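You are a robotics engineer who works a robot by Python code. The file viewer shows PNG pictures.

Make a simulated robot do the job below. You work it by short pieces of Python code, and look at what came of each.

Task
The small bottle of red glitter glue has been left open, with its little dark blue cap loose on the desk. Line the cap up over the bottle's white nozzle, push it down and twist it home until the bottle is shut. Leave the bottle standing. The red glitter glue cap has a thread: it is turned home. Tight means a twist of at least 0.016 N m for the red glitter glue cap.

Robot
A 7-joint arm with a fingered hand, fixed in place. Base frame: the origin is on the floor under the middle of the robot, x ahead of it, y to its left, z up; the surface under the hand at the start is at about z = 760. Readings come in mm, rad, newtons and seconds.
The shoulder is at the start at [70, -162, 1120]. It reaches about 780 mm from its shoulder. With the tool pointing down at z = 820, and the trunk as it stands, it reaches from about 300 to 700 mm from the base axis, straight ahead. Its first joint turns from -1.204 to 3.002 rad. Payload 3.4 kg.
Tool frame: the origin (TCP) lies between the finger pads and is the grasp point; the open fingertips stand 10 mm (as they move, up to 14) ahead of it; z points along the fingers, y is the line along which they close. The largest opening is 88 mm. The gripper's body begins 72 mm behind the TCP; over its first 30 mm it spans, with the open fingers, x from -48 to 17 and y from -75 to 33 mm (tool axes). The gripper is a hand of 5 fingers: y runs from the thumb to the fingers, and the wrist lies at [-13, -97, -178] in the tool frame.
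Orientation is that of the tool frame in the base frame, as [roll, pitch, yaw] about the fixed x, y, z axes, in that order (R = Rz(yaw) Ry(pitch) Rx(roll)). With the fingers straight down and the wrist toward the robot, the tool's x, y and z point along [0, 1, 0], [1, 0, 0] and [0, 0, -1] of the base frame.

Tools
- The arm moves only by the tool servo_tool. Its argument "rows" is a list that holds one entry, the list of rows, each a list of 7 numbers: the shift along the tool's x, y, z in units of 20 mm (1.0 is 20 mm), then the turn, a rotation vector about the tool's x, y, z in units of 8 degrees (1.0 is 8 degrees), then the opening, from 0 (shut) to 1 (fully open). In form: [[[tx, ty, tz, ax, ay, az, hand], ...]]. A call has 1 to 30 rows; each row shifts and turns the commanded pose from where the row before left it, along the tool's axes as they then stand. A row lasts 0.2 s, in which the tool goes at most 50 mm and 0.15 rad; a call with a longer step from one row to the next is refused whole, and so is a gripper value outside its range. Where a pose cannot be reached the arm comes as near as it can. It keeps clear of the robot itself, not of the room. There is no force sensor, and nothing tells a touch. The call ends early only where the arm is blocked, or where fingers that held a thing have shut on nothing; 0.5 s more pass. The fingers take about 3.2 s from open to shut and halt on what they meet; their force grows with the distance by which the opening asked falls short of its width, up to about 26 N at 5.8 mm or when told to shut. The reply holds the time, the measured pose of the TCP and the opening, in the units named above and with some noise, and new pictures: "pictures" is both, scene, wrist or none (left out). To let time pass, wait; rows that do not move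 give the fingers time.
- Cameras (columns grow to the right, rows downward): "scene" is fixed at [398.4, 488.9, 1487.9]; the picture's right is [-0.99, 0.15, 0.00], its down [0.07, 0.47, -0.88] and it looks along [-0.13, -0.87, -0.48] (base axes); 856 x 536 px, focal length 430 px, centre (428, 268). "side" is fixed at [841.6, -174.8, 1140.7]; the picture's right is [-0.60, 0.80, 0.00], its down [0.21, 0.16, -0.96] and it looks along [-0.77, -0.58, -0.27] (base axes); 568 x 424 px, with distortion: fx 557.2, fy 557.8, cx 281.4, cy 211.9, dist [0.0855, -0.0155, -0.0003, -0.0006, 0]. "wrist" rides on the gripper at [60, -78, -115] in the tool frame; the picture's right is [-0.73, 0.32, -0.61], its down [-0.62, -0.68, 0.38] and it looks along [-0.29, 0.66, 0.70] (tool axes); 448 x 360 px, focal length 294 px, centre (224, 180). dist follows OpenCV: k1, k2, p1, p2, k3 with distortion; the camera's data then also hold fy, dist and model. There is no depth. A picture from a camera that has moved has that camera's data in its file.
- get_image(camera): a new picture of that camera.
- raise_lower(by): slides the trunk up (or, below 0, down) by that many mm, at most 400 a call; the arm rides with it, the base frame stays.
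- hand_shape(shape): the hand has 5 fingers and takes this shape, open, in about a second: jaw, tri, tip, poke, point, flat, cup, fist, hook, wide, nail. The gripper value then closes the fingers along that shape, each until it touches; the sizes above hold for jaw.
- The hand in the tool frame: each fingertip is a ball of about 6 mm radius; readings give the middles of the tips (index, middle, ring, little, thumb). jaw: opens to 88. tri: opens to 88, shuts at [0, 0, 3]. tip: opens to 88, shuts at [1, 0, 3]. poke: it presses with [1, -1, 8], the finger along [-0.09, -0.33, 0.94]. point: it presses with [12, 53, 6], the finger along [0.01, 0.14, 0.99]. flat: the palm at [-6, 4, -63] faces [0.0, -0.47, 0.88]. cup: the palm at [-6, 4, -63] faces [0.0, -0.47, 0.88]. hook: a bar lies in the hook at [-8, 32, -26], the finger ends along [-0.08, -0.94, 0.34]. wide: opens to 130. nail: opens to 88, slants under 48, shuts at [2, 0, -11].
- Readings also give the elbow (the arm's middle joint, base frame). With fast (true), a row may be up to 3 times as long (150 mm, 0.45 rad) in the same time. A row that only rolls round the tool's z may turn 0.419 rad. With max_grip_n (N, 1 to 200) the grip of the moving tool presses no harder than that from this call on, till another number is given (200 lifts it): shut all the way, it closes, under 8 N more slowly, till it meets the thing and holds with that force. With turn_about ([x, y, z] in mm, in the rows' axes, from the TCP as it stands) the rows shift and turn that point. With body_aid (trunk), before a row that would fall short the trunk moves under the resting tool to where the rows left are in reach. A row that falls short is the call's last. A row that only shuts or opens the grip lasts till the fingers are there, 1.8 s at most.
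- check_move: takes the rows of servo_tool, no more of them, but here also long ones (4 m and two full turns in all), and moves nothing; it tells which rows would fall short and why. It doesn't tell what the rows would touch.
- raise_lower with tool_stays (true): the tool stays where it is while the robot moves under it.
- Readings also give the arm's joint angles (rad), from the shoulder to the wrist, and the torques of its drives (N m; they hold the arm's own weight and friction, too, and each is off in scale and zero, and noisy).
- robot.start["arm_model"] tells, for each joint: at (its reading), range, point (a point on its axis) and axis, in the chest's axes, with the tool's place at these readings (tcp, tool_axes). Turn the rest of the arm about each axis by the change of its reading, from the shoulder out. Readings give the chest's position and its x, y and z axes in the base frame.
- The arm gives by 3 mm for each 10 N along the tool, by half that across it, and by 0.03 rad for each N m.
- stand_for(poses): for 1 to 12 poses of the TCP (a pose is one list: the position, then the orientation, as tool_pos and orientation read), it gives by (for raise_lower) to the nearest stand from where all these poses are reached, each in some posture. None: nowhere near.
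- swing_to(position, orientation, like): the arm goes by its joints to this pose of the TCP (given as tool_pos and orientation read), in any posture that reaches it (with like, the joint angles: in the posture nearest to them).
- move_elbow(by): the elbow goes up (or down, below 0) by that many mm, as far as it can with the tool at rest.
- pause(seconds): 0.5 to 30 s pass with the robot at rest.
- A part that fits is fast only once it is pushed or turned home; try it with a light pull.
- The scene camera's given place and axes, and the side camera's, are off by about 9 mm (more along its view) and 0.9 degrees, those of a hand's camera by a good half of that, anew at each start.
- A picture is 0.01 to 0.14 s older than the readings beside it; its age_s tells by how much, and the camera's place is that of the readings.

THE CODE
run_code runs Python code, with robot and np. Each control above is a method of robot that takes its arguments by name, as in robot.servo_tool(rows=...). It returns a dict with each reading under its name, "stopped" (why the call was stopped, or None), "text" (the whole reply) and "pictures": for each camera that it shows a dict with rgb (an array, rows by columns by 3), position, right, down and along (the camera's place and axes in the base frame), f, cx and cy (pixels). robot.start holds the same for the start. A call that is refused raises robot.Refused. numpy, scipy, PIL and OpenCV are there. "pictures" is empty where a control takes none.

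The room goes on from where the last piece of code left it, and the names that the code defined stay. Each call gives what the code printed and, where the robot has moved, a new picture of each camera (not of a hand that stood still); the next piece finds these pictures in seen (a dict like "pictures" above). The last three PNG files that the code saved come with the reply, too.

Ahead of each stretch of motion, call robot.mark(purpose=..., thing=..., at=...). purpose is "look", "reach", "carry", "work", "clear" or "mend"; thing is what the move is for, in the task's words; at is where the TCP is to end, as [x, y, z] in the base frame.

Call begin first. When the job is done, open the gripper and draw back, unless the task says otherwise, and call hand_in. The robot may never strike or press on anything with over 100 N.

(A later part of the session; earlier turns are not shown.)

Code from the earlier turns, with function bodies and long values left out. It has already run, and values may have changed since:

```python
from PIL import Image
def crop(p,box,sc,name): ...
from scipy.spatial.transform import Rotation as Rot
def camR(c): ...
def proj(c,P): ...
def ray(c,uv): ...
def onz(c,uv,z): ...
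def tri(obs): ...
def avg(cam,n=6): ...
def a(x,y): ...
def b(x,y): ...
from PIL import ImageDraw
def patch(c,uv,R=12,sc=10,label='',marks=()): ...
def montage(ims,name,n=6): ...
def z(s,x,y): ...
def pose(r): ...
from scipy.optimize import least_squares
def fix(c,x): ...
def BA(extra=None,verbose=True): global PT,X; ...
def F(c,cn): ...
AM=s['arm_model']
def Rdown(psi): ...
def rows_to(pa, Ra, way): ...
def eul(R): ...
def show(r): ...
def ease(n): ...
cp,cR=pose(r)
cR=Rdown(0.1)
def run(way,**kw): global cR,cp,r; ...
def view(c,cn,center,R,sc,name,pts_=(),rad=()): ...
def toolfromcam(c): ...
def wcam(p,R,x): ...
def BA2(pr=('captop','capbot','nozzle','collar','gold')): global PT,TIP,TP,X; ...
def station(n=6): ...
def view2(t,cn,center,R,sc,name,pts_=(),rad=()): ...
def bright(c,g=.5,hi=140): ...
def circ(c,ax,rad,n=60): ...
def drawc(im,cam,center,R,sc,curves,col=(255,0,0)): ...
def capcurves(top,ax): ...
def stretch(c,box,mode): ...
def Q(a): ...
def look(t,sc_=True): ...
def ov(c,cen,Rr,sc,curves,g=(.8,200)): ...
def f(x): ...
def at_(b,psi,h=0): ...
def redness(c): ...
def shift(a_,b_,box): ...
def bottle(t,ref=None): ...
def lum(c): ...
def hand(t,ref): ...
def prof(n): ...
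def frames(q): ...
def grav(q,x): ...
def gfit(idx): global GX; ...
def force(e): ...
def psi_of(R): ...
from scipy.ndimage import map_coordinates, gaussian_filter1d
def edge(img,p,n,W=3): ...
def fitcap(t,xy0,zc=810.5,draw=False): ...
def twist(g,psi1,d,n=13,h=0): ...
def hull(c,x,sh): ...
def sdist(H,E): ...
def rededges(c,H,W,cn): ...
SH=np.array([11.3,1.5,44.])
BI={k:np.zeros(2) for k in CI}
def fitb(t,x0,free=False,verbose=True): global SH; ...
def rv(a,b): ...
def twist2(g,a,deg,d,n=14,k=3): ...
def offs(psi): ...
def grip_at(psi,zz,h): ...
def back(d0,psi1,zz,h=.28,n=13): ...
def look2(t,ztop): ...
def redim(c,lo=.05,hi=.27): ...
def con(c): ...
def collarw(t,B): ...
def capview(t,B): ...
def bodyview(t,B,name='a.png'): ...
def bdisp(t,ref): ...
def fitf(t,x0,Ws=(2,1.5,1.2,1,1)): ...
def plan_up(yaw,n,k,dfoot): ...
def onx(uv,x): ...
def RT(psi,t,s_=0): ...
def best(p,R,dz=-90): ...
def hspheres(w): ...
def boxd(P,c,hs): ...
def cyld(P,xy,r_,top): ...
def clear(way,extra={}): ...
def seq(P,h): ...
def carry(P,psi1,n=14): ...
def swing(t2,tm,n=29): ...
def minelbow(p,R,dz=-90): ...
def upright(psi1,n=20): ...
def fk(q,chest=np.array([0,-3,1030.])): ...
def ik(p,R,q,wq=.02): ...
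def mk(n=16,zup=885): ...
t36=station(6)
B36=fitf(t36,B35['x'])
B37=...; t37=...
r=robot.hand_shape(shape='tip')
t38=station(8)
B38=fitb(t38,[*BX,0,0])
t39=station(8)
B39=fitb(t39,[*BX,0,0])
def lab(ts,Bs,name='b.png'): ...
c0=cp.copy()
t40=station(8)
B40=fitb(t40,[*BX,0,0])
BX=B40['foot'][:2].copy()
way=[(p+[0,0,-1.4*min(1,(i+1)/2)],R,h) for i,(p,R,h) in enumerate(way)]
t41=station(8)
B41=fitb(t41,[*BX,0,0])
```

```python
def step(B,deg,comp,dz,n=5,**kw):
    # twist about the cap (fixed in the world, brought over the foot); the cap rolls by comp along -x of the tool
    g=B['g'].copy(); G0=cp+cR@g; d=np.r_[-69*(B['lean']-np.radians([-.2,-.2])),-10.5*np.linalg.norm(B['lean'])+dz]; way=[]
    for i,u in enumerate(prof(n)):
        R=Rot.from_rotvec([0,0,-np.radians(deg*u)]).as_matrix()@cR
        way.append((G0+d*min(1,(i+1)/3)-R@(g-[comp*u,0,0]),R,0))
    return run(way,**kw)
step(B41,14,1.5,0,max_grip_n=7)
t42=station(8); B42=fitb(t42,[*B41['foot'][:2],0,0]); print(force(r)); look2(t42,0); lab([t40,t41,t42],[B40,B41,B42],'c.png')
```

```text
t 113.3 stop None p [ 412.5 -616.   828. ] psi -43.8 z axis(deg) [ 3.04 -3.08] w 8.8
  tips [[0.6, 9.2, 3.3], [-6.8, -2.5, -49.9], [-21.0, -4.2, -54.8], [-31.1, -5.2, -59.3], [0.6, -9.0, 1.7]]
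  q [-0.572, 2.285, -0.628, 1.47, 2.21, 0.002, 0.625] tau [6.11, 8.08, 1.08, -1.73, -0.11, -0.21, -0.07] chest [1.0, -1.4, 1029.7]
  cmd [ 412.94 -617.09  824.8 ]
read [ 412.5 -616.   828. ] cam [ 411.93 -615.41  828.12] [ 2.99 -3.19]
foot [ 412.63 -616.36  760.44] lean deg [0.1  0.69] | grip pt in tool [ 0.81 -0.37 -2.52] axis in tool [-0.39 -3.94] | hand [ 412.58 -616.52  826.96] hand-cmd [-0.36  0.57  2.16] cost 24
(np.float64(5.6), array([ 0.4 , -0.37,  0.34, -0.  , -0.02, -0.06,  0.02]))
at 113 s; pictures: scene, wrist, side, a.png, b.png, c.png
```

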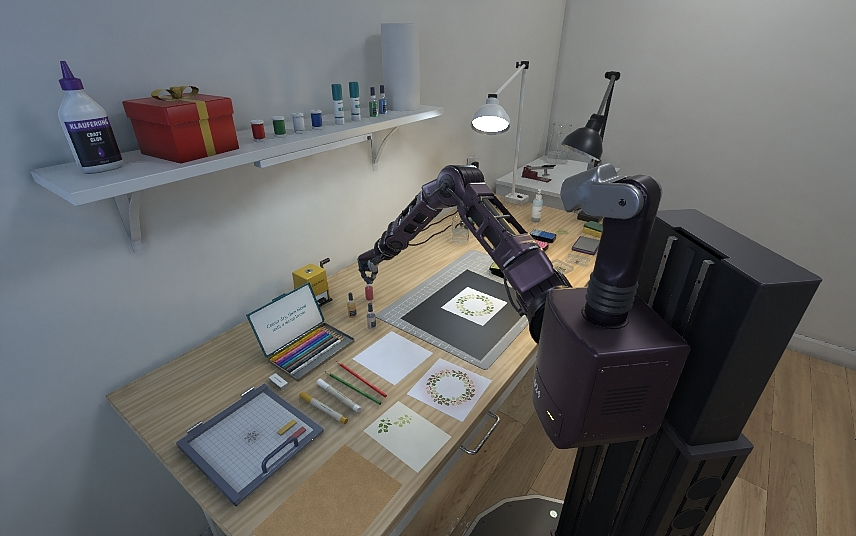

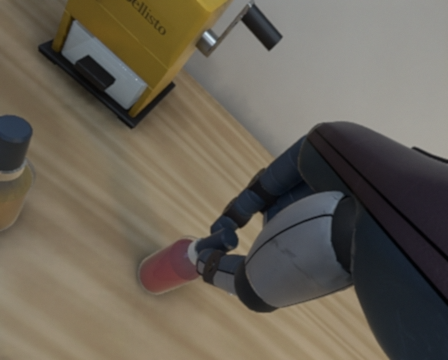

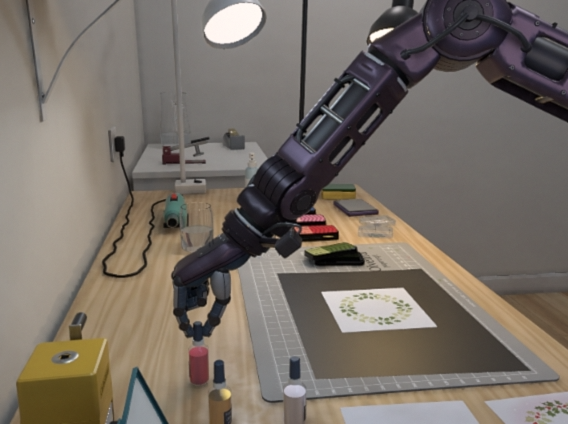

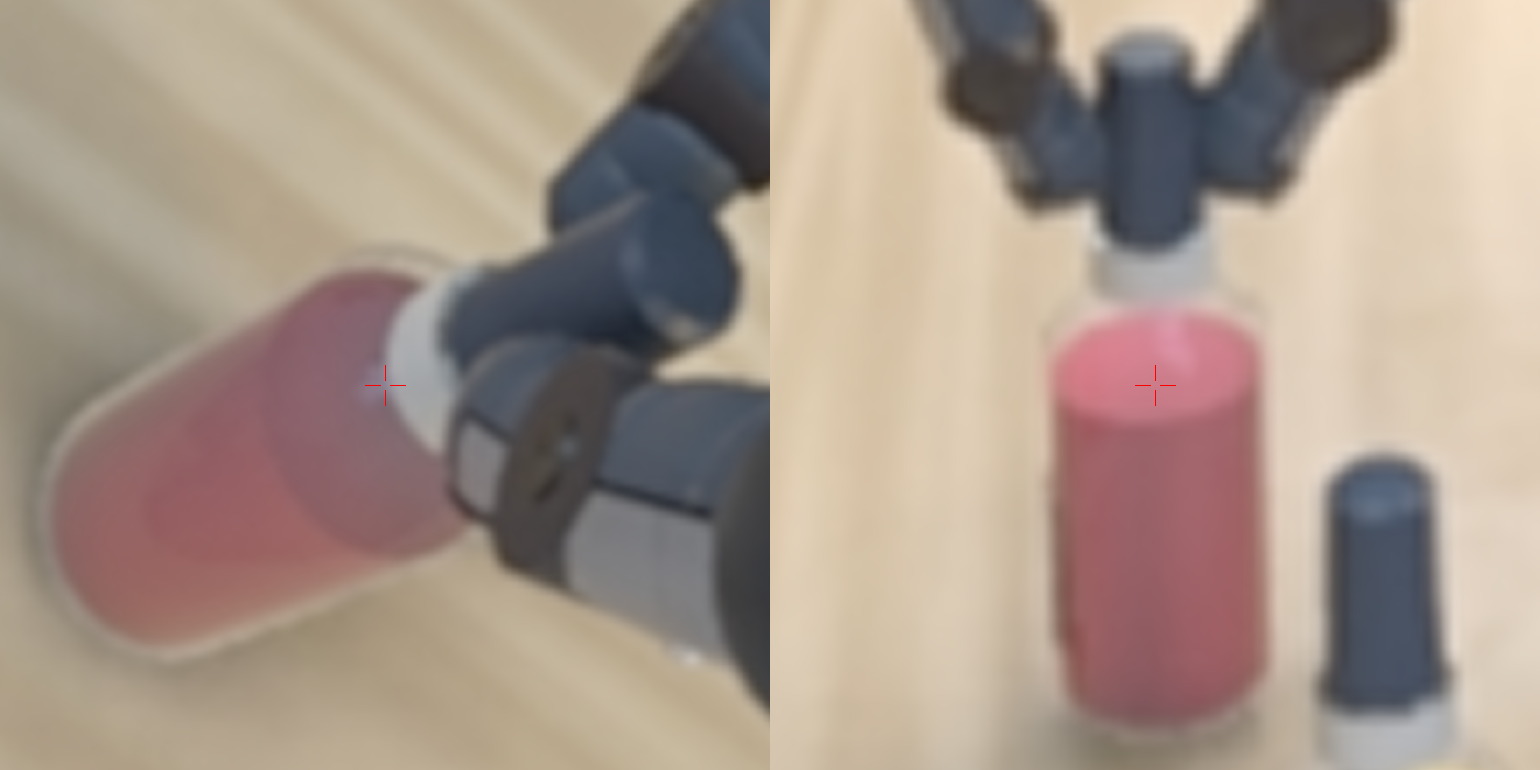

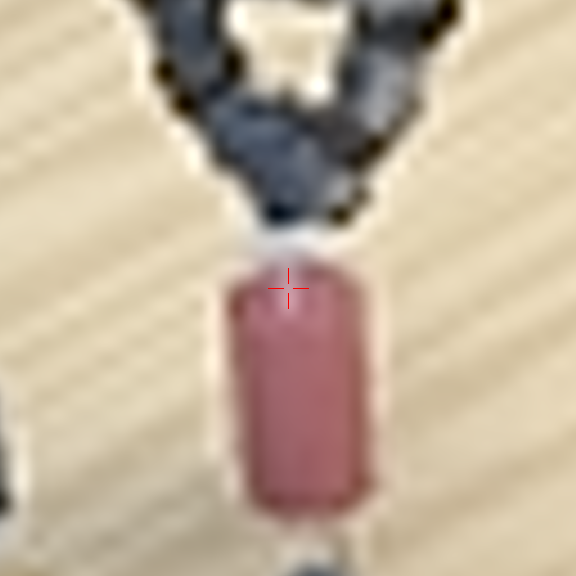

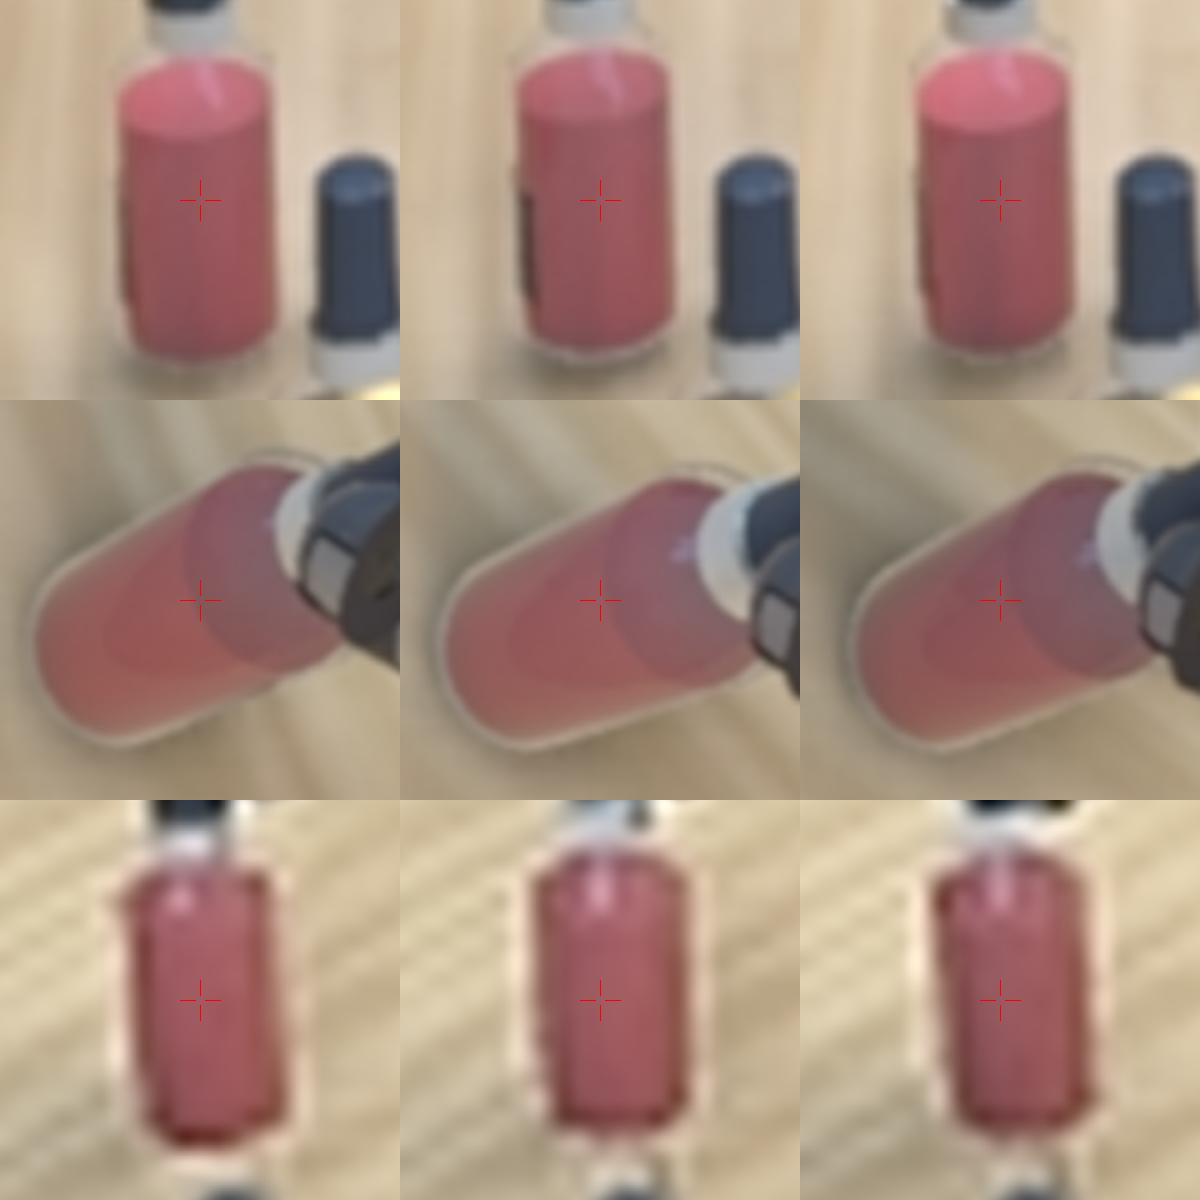

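```python
def unwrap(t,B,cn,rr=11.9):
    c=t['C'][cn]; p,R=t['T']; f=B['foot']-((B['p']-p) if cn=='wrist' else 0); ax=np.r_[B['lean'],1]
    A=np.radians(np.arange(-90,270,.5)); H=np.arange(42,0,-.3)
    AA,HH=np.meshgrid(A,H); P=f+HH[...,None]*ax+rr*np.stack([np.cos(AA),np.sin(AA),0*AA],-1)
    uv=proj(c,P.reshape(-1,3)); img=np.stack([map_coordinates(c['rgbf'][...,k],[uv[:,1],uv[:,0]],order=3) for k in range(3)],-1).reshape(*AA.shape,3)
    vis=((c['position']-P)[...,:2]*np.stack([np.cos(AA),np.sin(AA)],-1)).sum(-1)>0
    img=np.clip(img*(255/ (np.percentile(img[vis],98)*1.1)),0,255)*vis[...,None]
    im=Image.fromarray(img.astype(np.uint8)); d=ImageDraw.Draw(im)
    for a in range(-90,270,30): d.line([((a+90)*2,0),((a+90)*2,6)],fill=(255,255,0)); d.text(((a+90)*2+2,2),str(a),fill=(255,255,0))
    return im
TS=[(t36,B36),(t37,B37),(t39,B39),(t40,B40),(t41,B41),(t42,B42)]
montage([unwrap(t,B,cn) for t,B in TS for cn in('side','wrist')],'a.png',2)
```

```text
at 113 s; pictures: a.png
```

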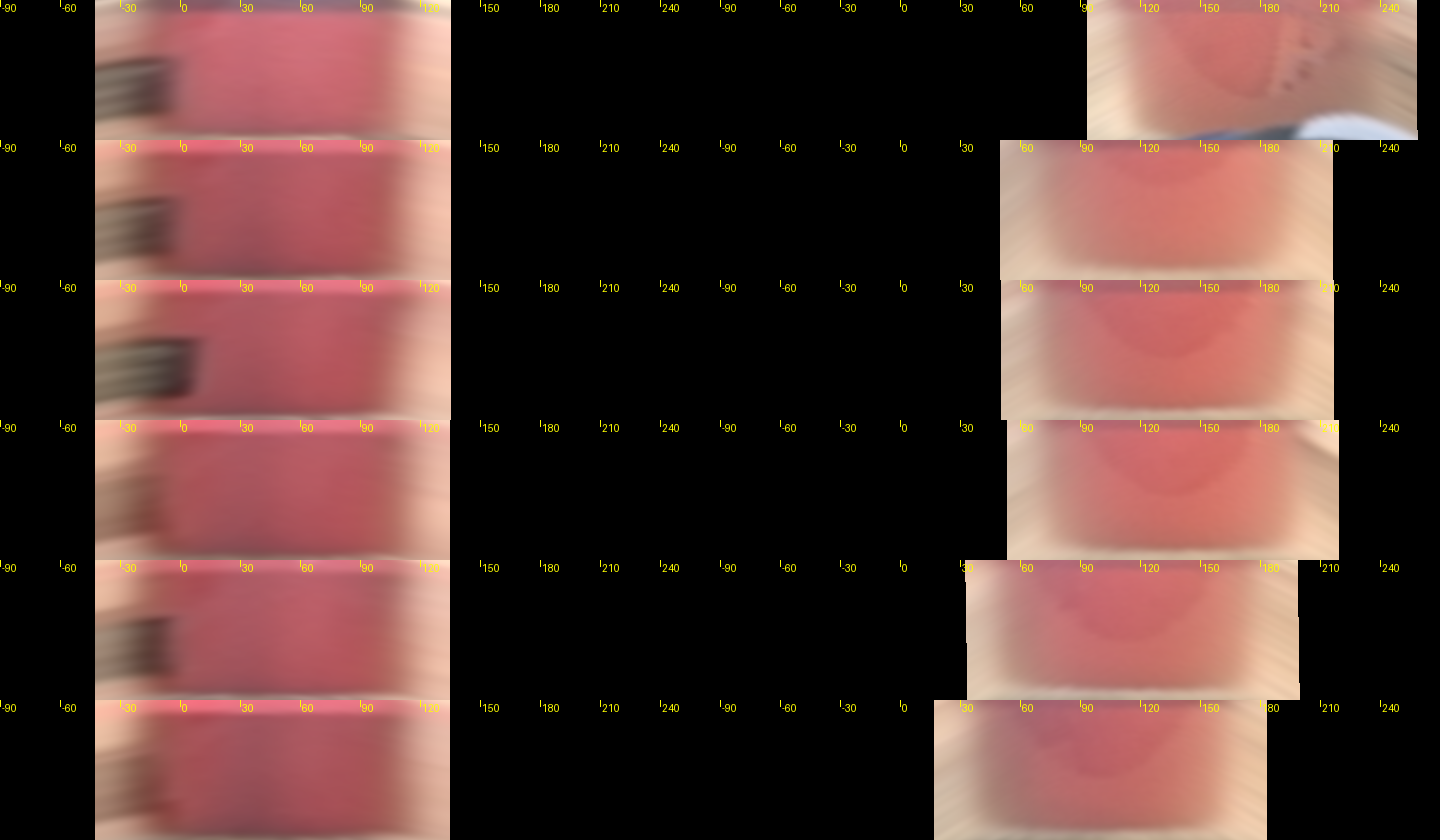

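```python
print(r['elbow'])
Bq=dict(B42); Bq['lean']=np.radians([-.2,.1])
step(Bq,22,0,-.5,n=6)
t43=station(8); B43=fitb(t43,[*B42['foot'][:2],0,0]); print(force(r)); look2(t43,0); lab([t41,t42,t43],[B41,B42,B43],'c.png')
```

```text
[193.8, -408.1, 1179.8]
t 114.8 stop None p [ 413.2 -616.   828.7] psi -65.6 z axis(deg) [ 1.82 -3.86] w 8.0
  tips [[0.9, 9.1, 2.6], [-6.8, -2.5, -49.9], [-21.0, -4.2, -54.8], [-31.1, -5.2, -59.3], [0.4, -9.9, 1.8]]
  q [-0.85, 2.559, -0.731, 1.491, 2.548, 0.01, 0.946] tau [7.23, 5.55, -0.79, -1.2, -0.03, -0.11, -0.04] chest [1.2, -1.7, 1029.6]
  cmd [ 412.59 -617.32  824.26]
read [ 413.2 -616.   828.7] cam [ 413.62 -613.87  826.21] [ 1.94 -3.91]
foot [ 413.81 -614.05  760.41] lean deg [-0.12 -0.57] | grip pt in tool [ 0.78 -0.5  -3.26] axis in tool [ 0.24 -4.78] | hand [ 413.27 -615.73  826.19] hand-cmd [0.68 1.59 1.93] cost 30
(np.float64(6.4), array([-0.44,  0.36, -0.3 ,  0.21,  0.07,  0.1 ,  0.06]))
at 115 s; pictures: scene, wrist, side, a.png, b.png, c.png
```

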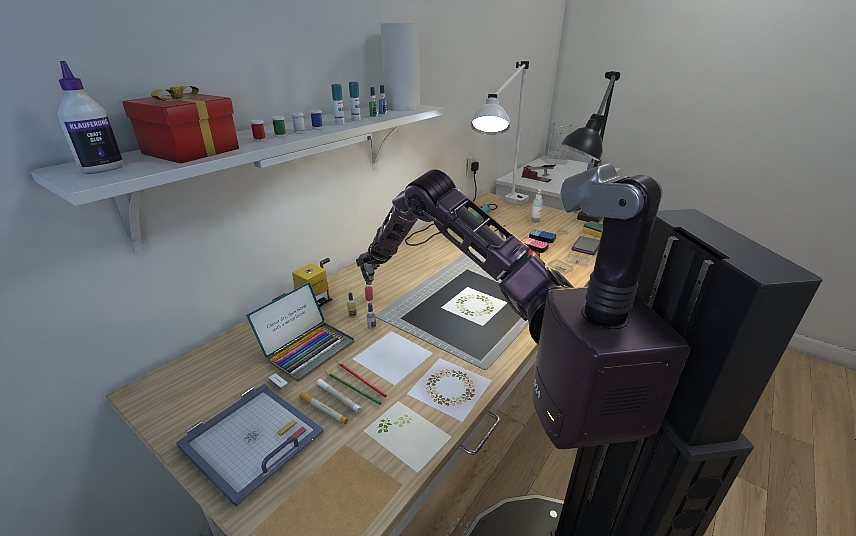

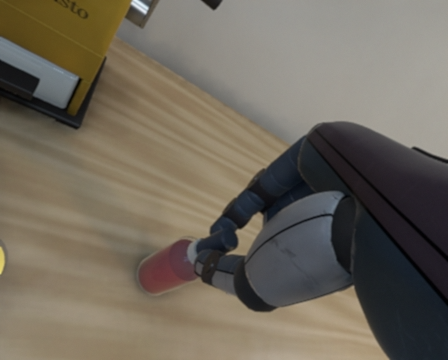

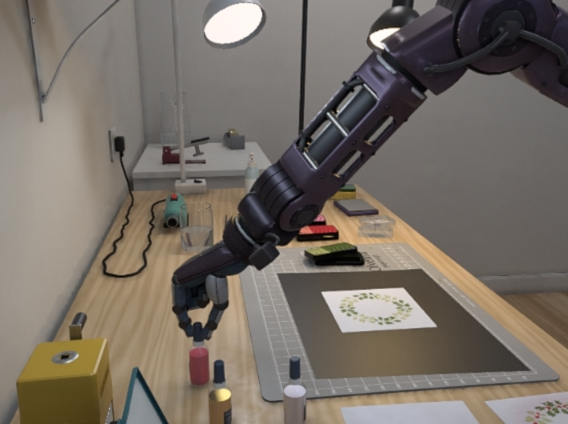

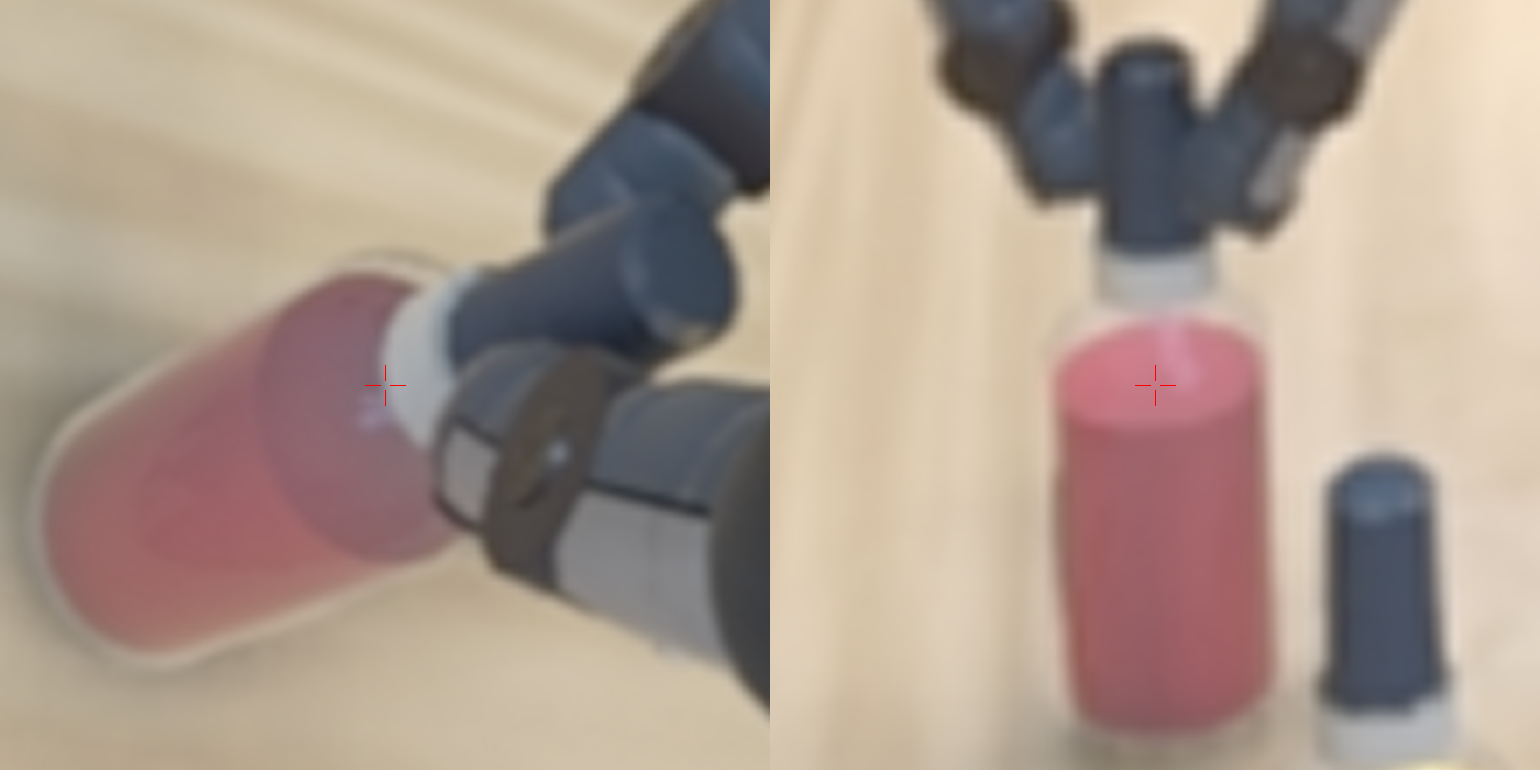

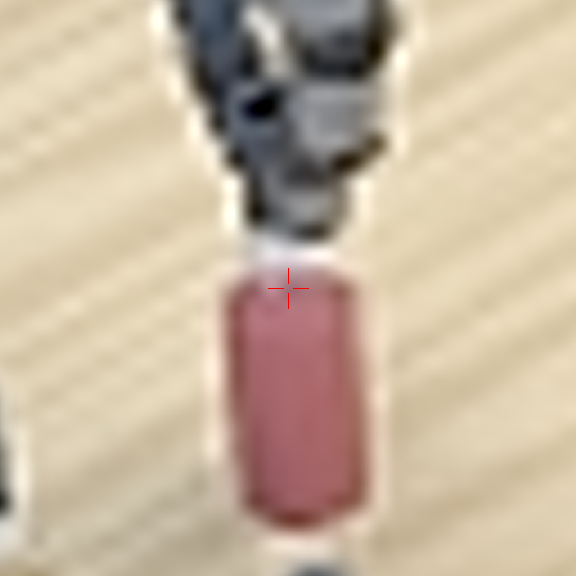

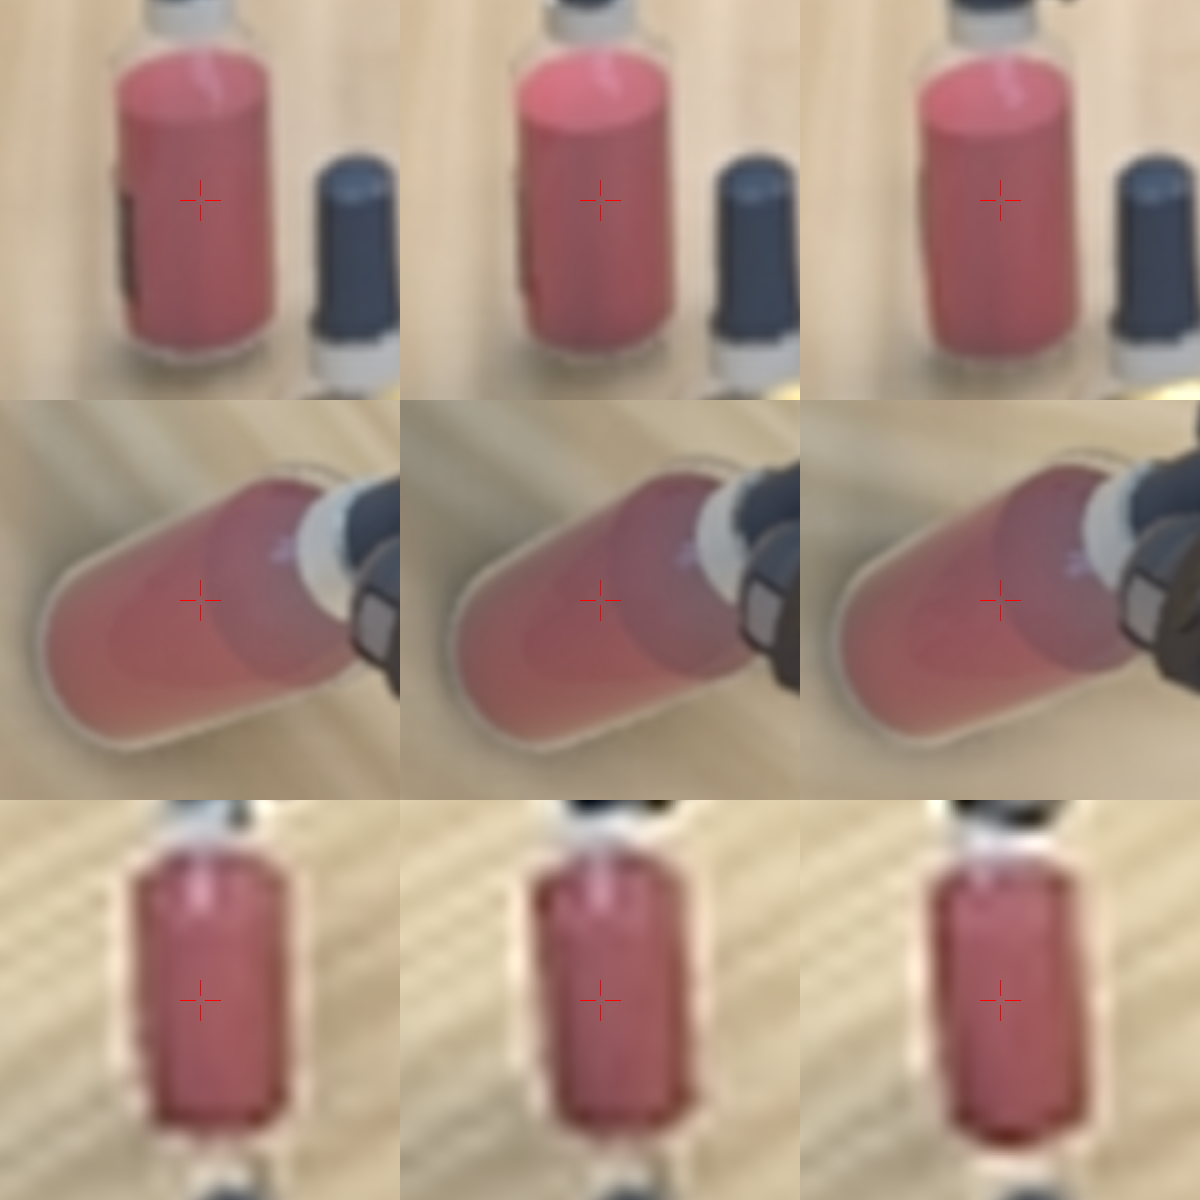

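```python
def reg(ta,tb,cen,R,cn='wrist',x0=(0,0)):
    A=ta['C'][cn]['rgbf']; Bm=tb['C'][cn]['rgbf']; yy,xx=np.mgrid[-R:R+1,-R:R+1]; m=xx**2+yy**2<=R*R; xx=xx[m]+cen[0]; yy=yy[m]+cen[1]
    smp=lambda I,d:np.concatenate([map_coordinates(I[...,k],[yy+d[1],xx+d[0]],order=1) for k in range(3)])
    a=smp(A,(0,0)); a=a/a.mean()
    best=min((least_squares(lambda d:smp(Bm,d)/smp(Bm,d).mean()-a,np.array(x0)+[i+.13,j+.11],diff_step=None) for i in(-2,0,2) for j in(-2,0,2)),key=lambda o:o.cost)
    return best.x.round(2)
for nm,t in[('39',t39),('41',t41),('43',t43)]:
    print(nm,'thumb',reg(t42,t,(207,269),10),'index',reg(t42,t,(228,213),12),'captop',reg(t42,t,(229,240),9),'foot',reg(t42,t,(150,280),16))
print(proj(t43['C']['wrist'],t43['T'][0]+np.array([[0,-9,2],[1,-9,2],[0,-8,2],[0,-9,3]])@t43['T'][1].T))
w_=twist2(B43['g'],cR.T@np.array([0,0,-1.]),50,[0,0,0],n=12)
print(robot.check_move(rows=rows_to(cp,cR,w_))['text'],clear(w_)); print(r['text'])
montage([unwrap(t,B,'side',12.) for t,B in TS[2:]+[(t43,B43)]],'a.png',1)
montage([patch(bright(t['C']['side'],1,200),np.round(proj(t['C']['side'],B['foot']+[8,-8,20])[0]),R=14,sc=14) for t,B in TS[2:]+[(t43,B43)]],'b.png',5)
```

```text
39 thumb [-0.72  1.05] index [ 0.37 -1.  ] captop [-3.83  1.61] foot [-2.94  0.2 ]
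41 thumb [-1.03 -2.6 ] index [-2.99 -3.08] captop [-2.58 -1.26] foot [-5.6  -1.93]
43 thumb [-1.6   1.05] index [-0.48  0.68] captop [-0.26  0.58] foot [-1.32  0.93]
[[210.07 260.53]
 [208.53 259.4 ]
 [210.8  258.75]
 [208.89 260.93]]
every row is in reach
fingertips at the last pose, as now bent (base frame): [[408.0, -623.0, 822.0], [407.0, -606.0, 874.0], [396.0, -598.0, 879.0], [387.0, -593.0, 883.0], [416.0, -606.0, 822.0]] {'gold': 38, 'silver': 79, 'sharp': 67, 'crank': 81, 'lid': 54, 'wall': 143, 'desk': 64, 'ink': 348}
time: 114.8
tool_pos: [413.2, -616.0, 828.7]
orientation: [3.067, -0.001, 0.426]
gripper_width: 8.0
shape: tip
fingertips: [[0.9, 9.1, 2.6], [-6.8, -2.5, -49.9], [-21.0, -4.2, -54.8], [-31.1, -5.2, -59.3], [0.4, -9.9, 1.8]]
joint angles: [-0.85, 2.559, -0.731, 1.491, 2.548, 0.01, 0.946]
joint torques: [7.23, 5.55, -0.79, -1.2, -0.03, -0.11, -0.04]
elbow: [270.7, -346.6, 1178.0]
joints allow a turn about the tool's z of: [0.0, -1.571]
trunk travel left (down, up): [-517.0, 423.0]
chest position: [1.2, -1.7, 1029.6]
chest axes: [[1.0, 0.0, 0.0001], [0.0, 1.0, 0.0012], [-0.0001, -0.0012, 1.0]]
at 115 s; pictures: scene, wrist, side, a.png, b.png
```

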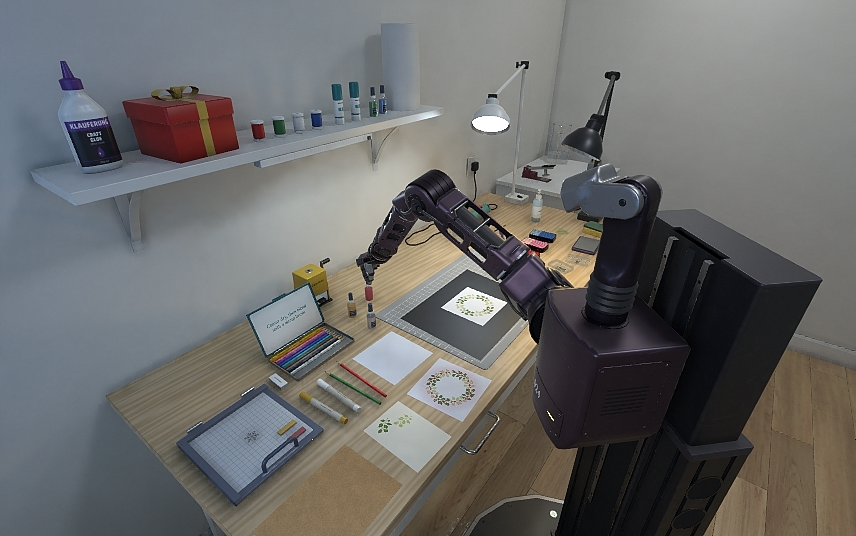

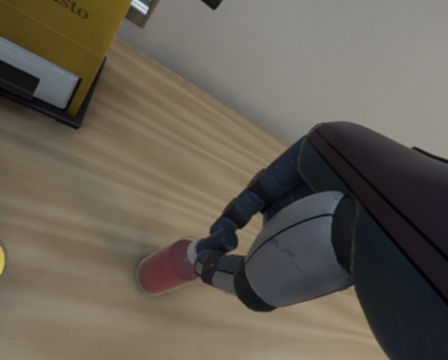

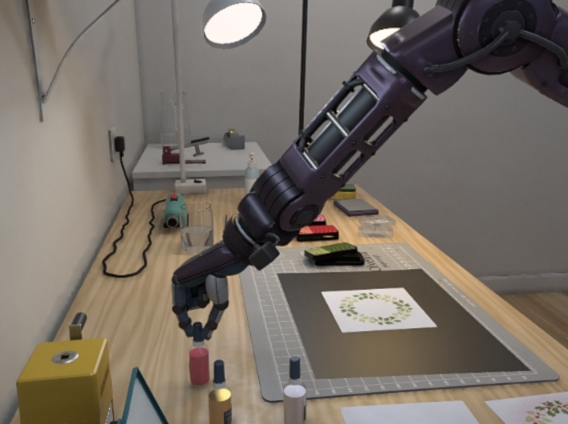

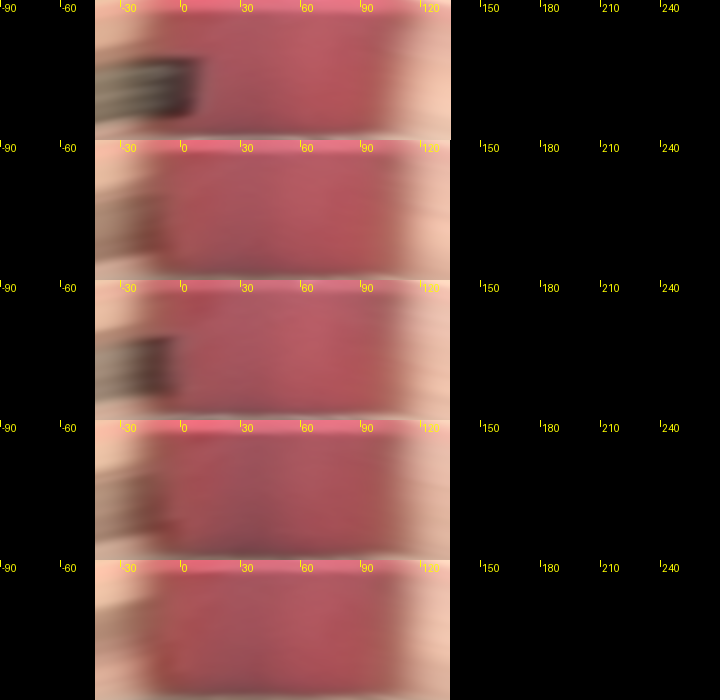

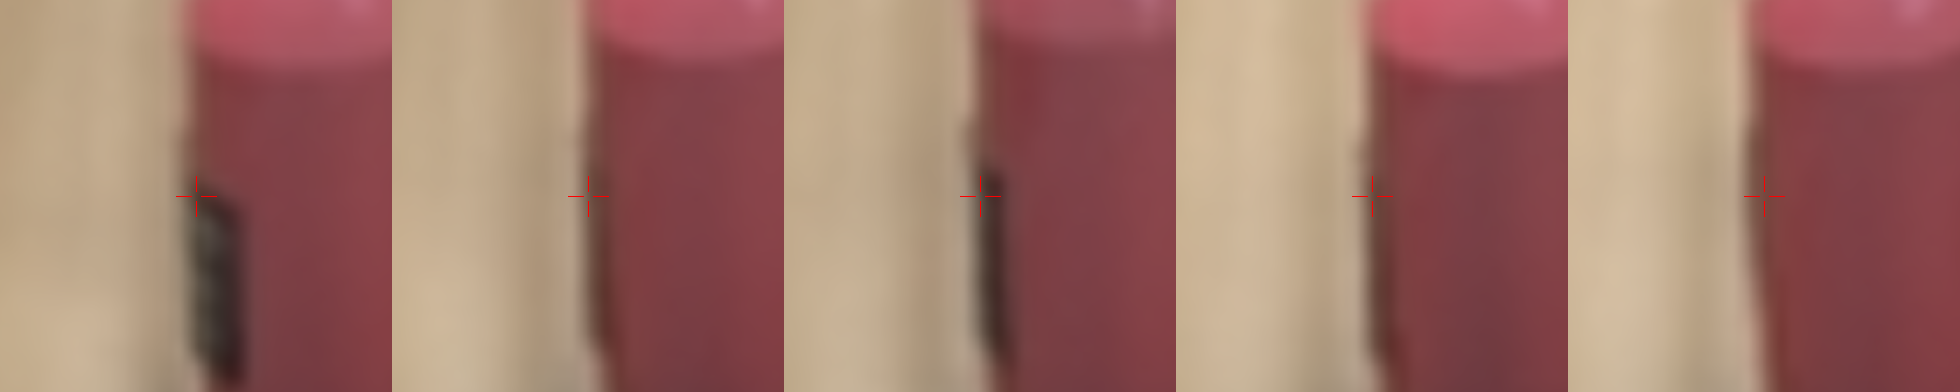

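```python
RG=np.array(AM['range'])
q=np.clip(np.array(r['joint angles']),RG[:,0]+1e-3,RG[:,1]-1e-3); pq,Rq=fk(q)
for k in range(1,7):
    Rk=Rot.from_rotvec([0,0,-np.radians(5*k)]).as_matrix()@Rq
    f=lambda x:np.r_[(fk(x)[0]-pq),200*Rot.from_matrix(fk(x)[1]@Rk.T).as_rotvec(),.5*(x-q)]
    o=least_squares(f,q,bounds=(RG[:,0],RG[:,1])); q=o.x; print(5*k,q,round(np.abs(o.fun[:6]).max(),2))
print(SH,BI)
montage([patch(bright(t['C']['wrist'],.8,np.percentile(t['C']['wrist']['rgbf'][220:300,120:240],99)*1.1),(187,255),R=55,sc=7) for t in(t38,t40,t42,t43)],'a.png',2)
```

```text
5 [-0.86  2.57 -0.71  1.48  1.92 -0.07  1.65] 0.04
10 [-0.86  2.56 -0.67  1.46  1.96 -0.17  1.67] 0.0
15 [-0.87  2.56 -0.64  1.44  2.01 -0.26  1.68] 0.0
20 [-0.88  2.56 -0.61  1.41  2.06 -0.34  1.7 ] 0.0
25 [-0.9   2.56 -0.58  1.38  2.11 -0.43  1.72] 0.0
30 [-0.92  2.56 -0.56  1.34  2.16 -0.51  1.74] 0.0
[11.   -0.22 38.36] {'scene': array([0., 0.]), 'side': array([0., 0.]), 'wrist': array([0., 0.])}
at 115 s; pictures: a.png
```

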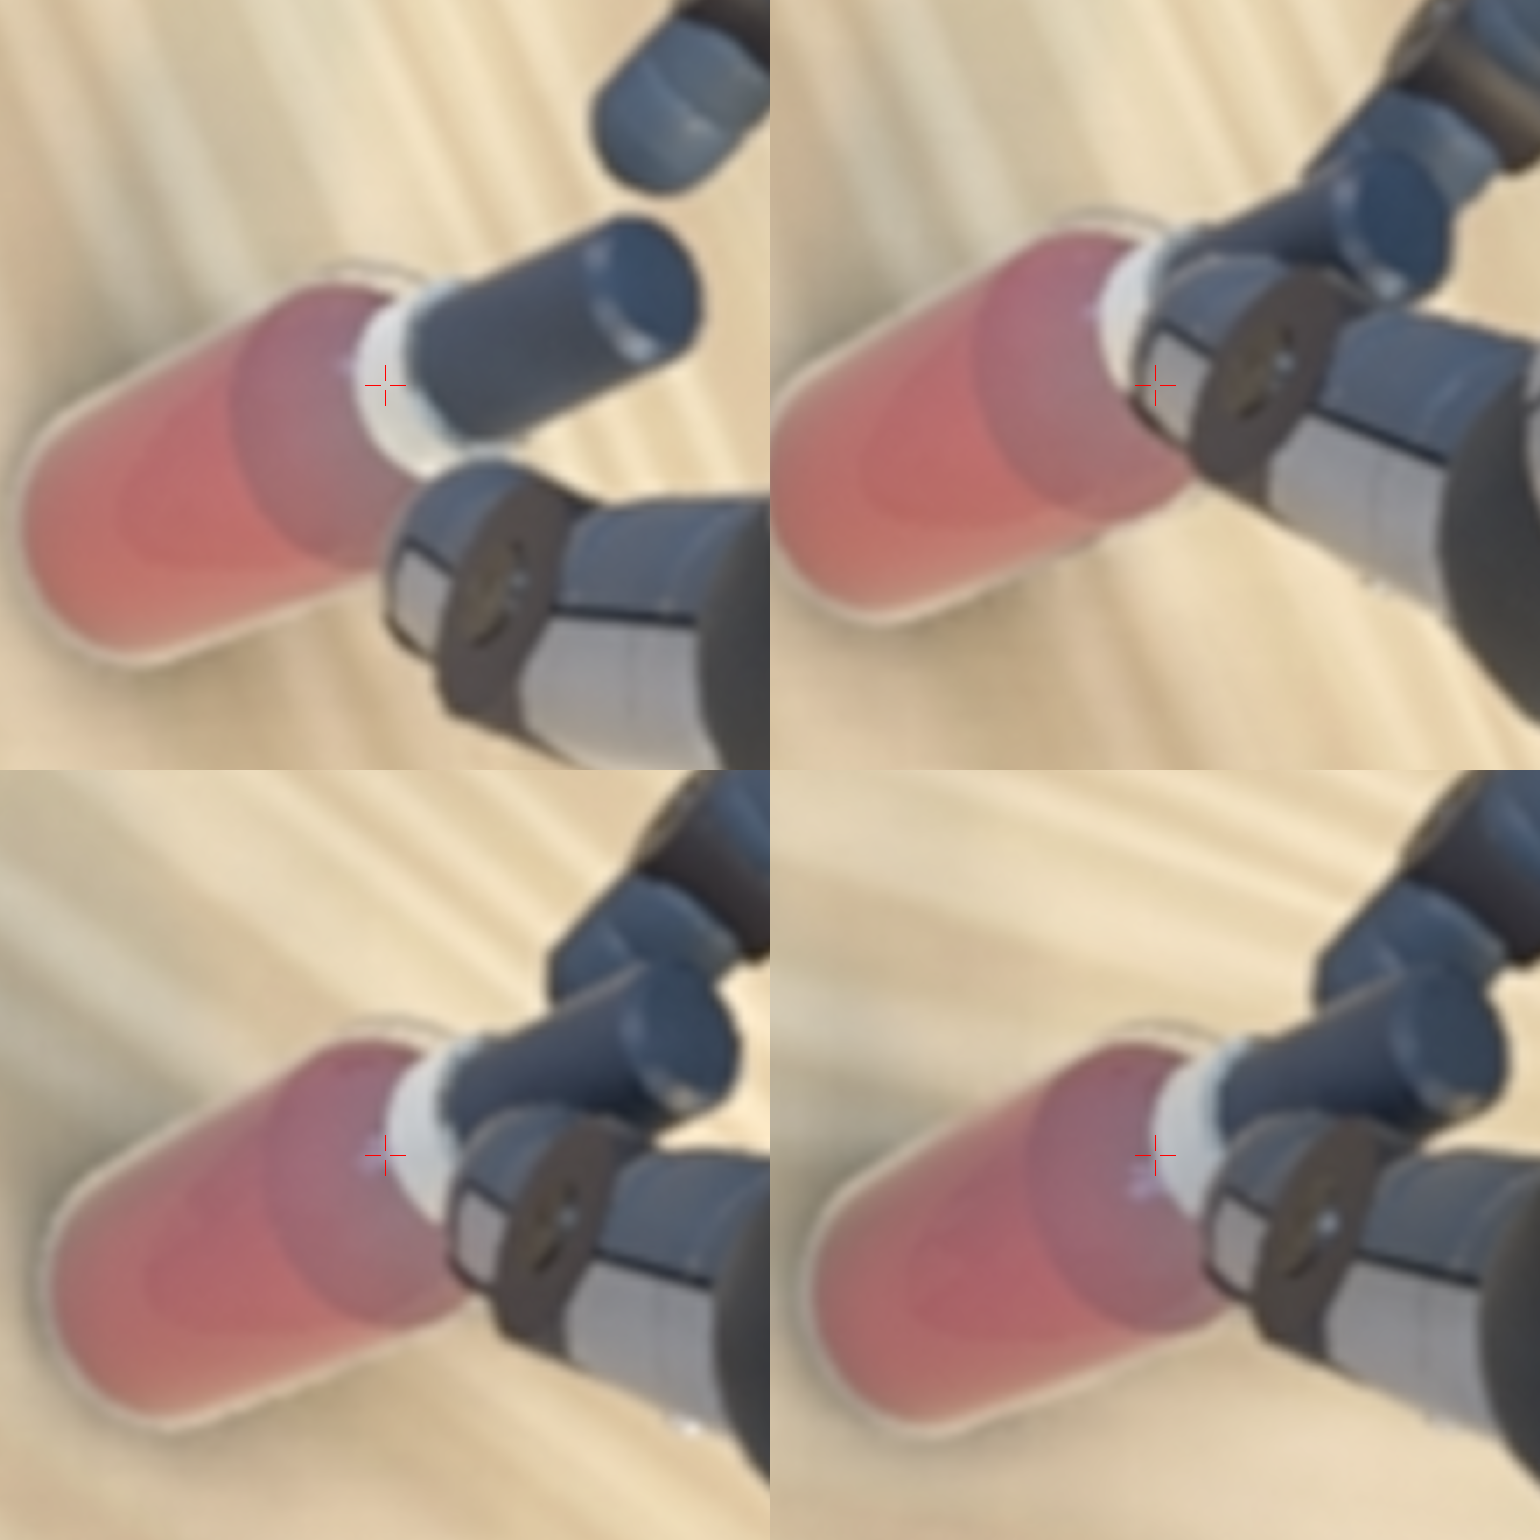

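```python
def wfit(t,x0,ref=None,fixdir=None,draw=False):
    # pose in tool frame: point on the axis at height 69 (3), up-axis slope (2)
    p,R=t['T']; c=t['C']['wrist']; img=c['rgbf']; rn=redness(c)[...,None]*np.ones(3)*255; camt=R.T@(c['position']-p)
    def model(x):
        up=-np.r_[x[3:5],1]; up/=np.linalg.norm(up); f0=x[:3]-69*up; e1=camt-f0; e1-=up*(e1@up); e1/=np.linalg.norm(e1); e2=np.cross(up,e1); P=[];N=[];K=[]
        for k,(h,rr,ang) in enumerate([(1.,10.6,np.linspace(-65,65,21)),(38.4,11.,np.linspace(-112,70,27)),(50.2,6.9,np.linspace(-75,25,15)),(77.6,4.3,np.linspace(125,225,15))]):
            F=lambda A:proj(c,(f0+h*up+rr*(np.outer(np.cos(A),e1)+np.outer(np.sin(A),e2)))@R.T+p); A=np.radians(ang); q=F(A); d=F(A+.01)-q; P+=list(q); N+=list(d[:,::-1]*[1,-1]/np.linalg.norm(d,axis=1)[:,None]); K+=[k]*len(A)
        return np.array(P),np.array(N),np.array(K)
    x=np.array(x0,float); tips=np.array(t['r']['fingertips'])
    for W in(4,2.5,1.5,1.5):
        P,N,K=model(x); E=np.array([edge(img,q,n,W)[0] if k>0 else edge(rn,q,n,W)[0] for q,n,k in zip(P,N,K)])
        res=lambda x:((model(x)[0]-E)*N).sum(1)-(0 if ref is None else ref)
        o=least_squares(lambda x:np.r_[res(x),(x[3:5]-fixdir)*3000 if fixdir is not None else []],x,loss='soft_l1',f_scale=.25,x_scale=[1,1,1,.02,.02]); x=o.x
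    rs=res(x); sm=np.concatenate([np.polyval(np.polyfit(np.arange((K==k).sum()),np.clip(rs[K==k],np.median(rs[K==k])-.6,np.median(rs[K==k])+.6),2),np.arange((K==k).sum())) for k in range(4)])
    cov=np.linalg.inv(o.jac.T@o.jac)*(1.48*np.median(np.abs(rs)))**2
    return x,sm,np.sqrt(np.diag(cov)),patch(bright(c,.8,160),(187,255),R=55,sc=5,marks=[(*e,.2) for e in E])
def vert(t): a=t['T'][1].T@np.array([0,0,-1.]); return a[:2]/a[2]
x38,REF,sd,im=wfit(t38,[.5,-.5,2.2,*vert(t38)],fixdir=vert(t38)); print(x38,REF.round(1)[::4]); ims=[im]
def wlean(t,x0):
    x,_,sd,im=wfit(t,x0,ref=REF); up=-t['T'][1]@np.r_[x[3:5],1]; l=up[:2]/up[2]
    print('g',x[:3],'lean tool deg',np.degrees(vert(t)-x[3:5]),'+-',np.degrees(sd[3:]),'world',np.degrees(l),'sd pos',sd[:3]); return x,l,im
for t,x0 in[(t39,[.6,0,1]),(t40,[5.8,0,-2]),(t41,[2.4,-.3,-2.5]),(t42,[.8,-.4,-2.5]),(t43,[.8,-.5,-2.5])]:
    ims.append(wlean(t,[*x0,*(vert(t)+([.045,0] if t is t41 else 0))])[2])
montage(ims,'a.png',3)
```

```text
[ 0.99 -0.76  1.81  0.01 -0.07] [ 0.  -0.1 -0.2 -0.1  0.   0.3  0.8  0.3  0.1 -0.   0.1  0.3  0.1 -0.1
 -0.1  0.1  0.2 -0.  -0.1 -0. ]
g [ 1.39 -0.8   0.12] lean tool deg [ 0.24 -0.28] +- [0.04 0.05] world [-0.24  0.29] sd pos [0.07 0.09 0.14]
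g [ 6.07  0.11 -1.6 ] lean tool deg [-0.08  0.09] +- [0.08 0.1 ] world [ 0.07 -0.09] sd pos [0.12 0.17 0.26]
g [ 2.67 -0.25 -1.84] lean tool deg [-2.39 -0.86] +- [0.04 0.05] world [-1.92 -1.65] sd pos [0.06 0.08 0.12]
g [ 0.68  0.17 -1.57] lean tool deg [ 0.54 -0.04] +- [0.05 0.06] world [0.34 0.42] sd pos [0.09 0.11 0.16]
g [ 0.98 -0.31 -1.9 ] lean tool deg [0.11 0.42] +- [0.06 0.07] world [ 0.27 -0.33] sd pos [0.09 0.11 0.17]
at 115 s; pictures: a.png
```

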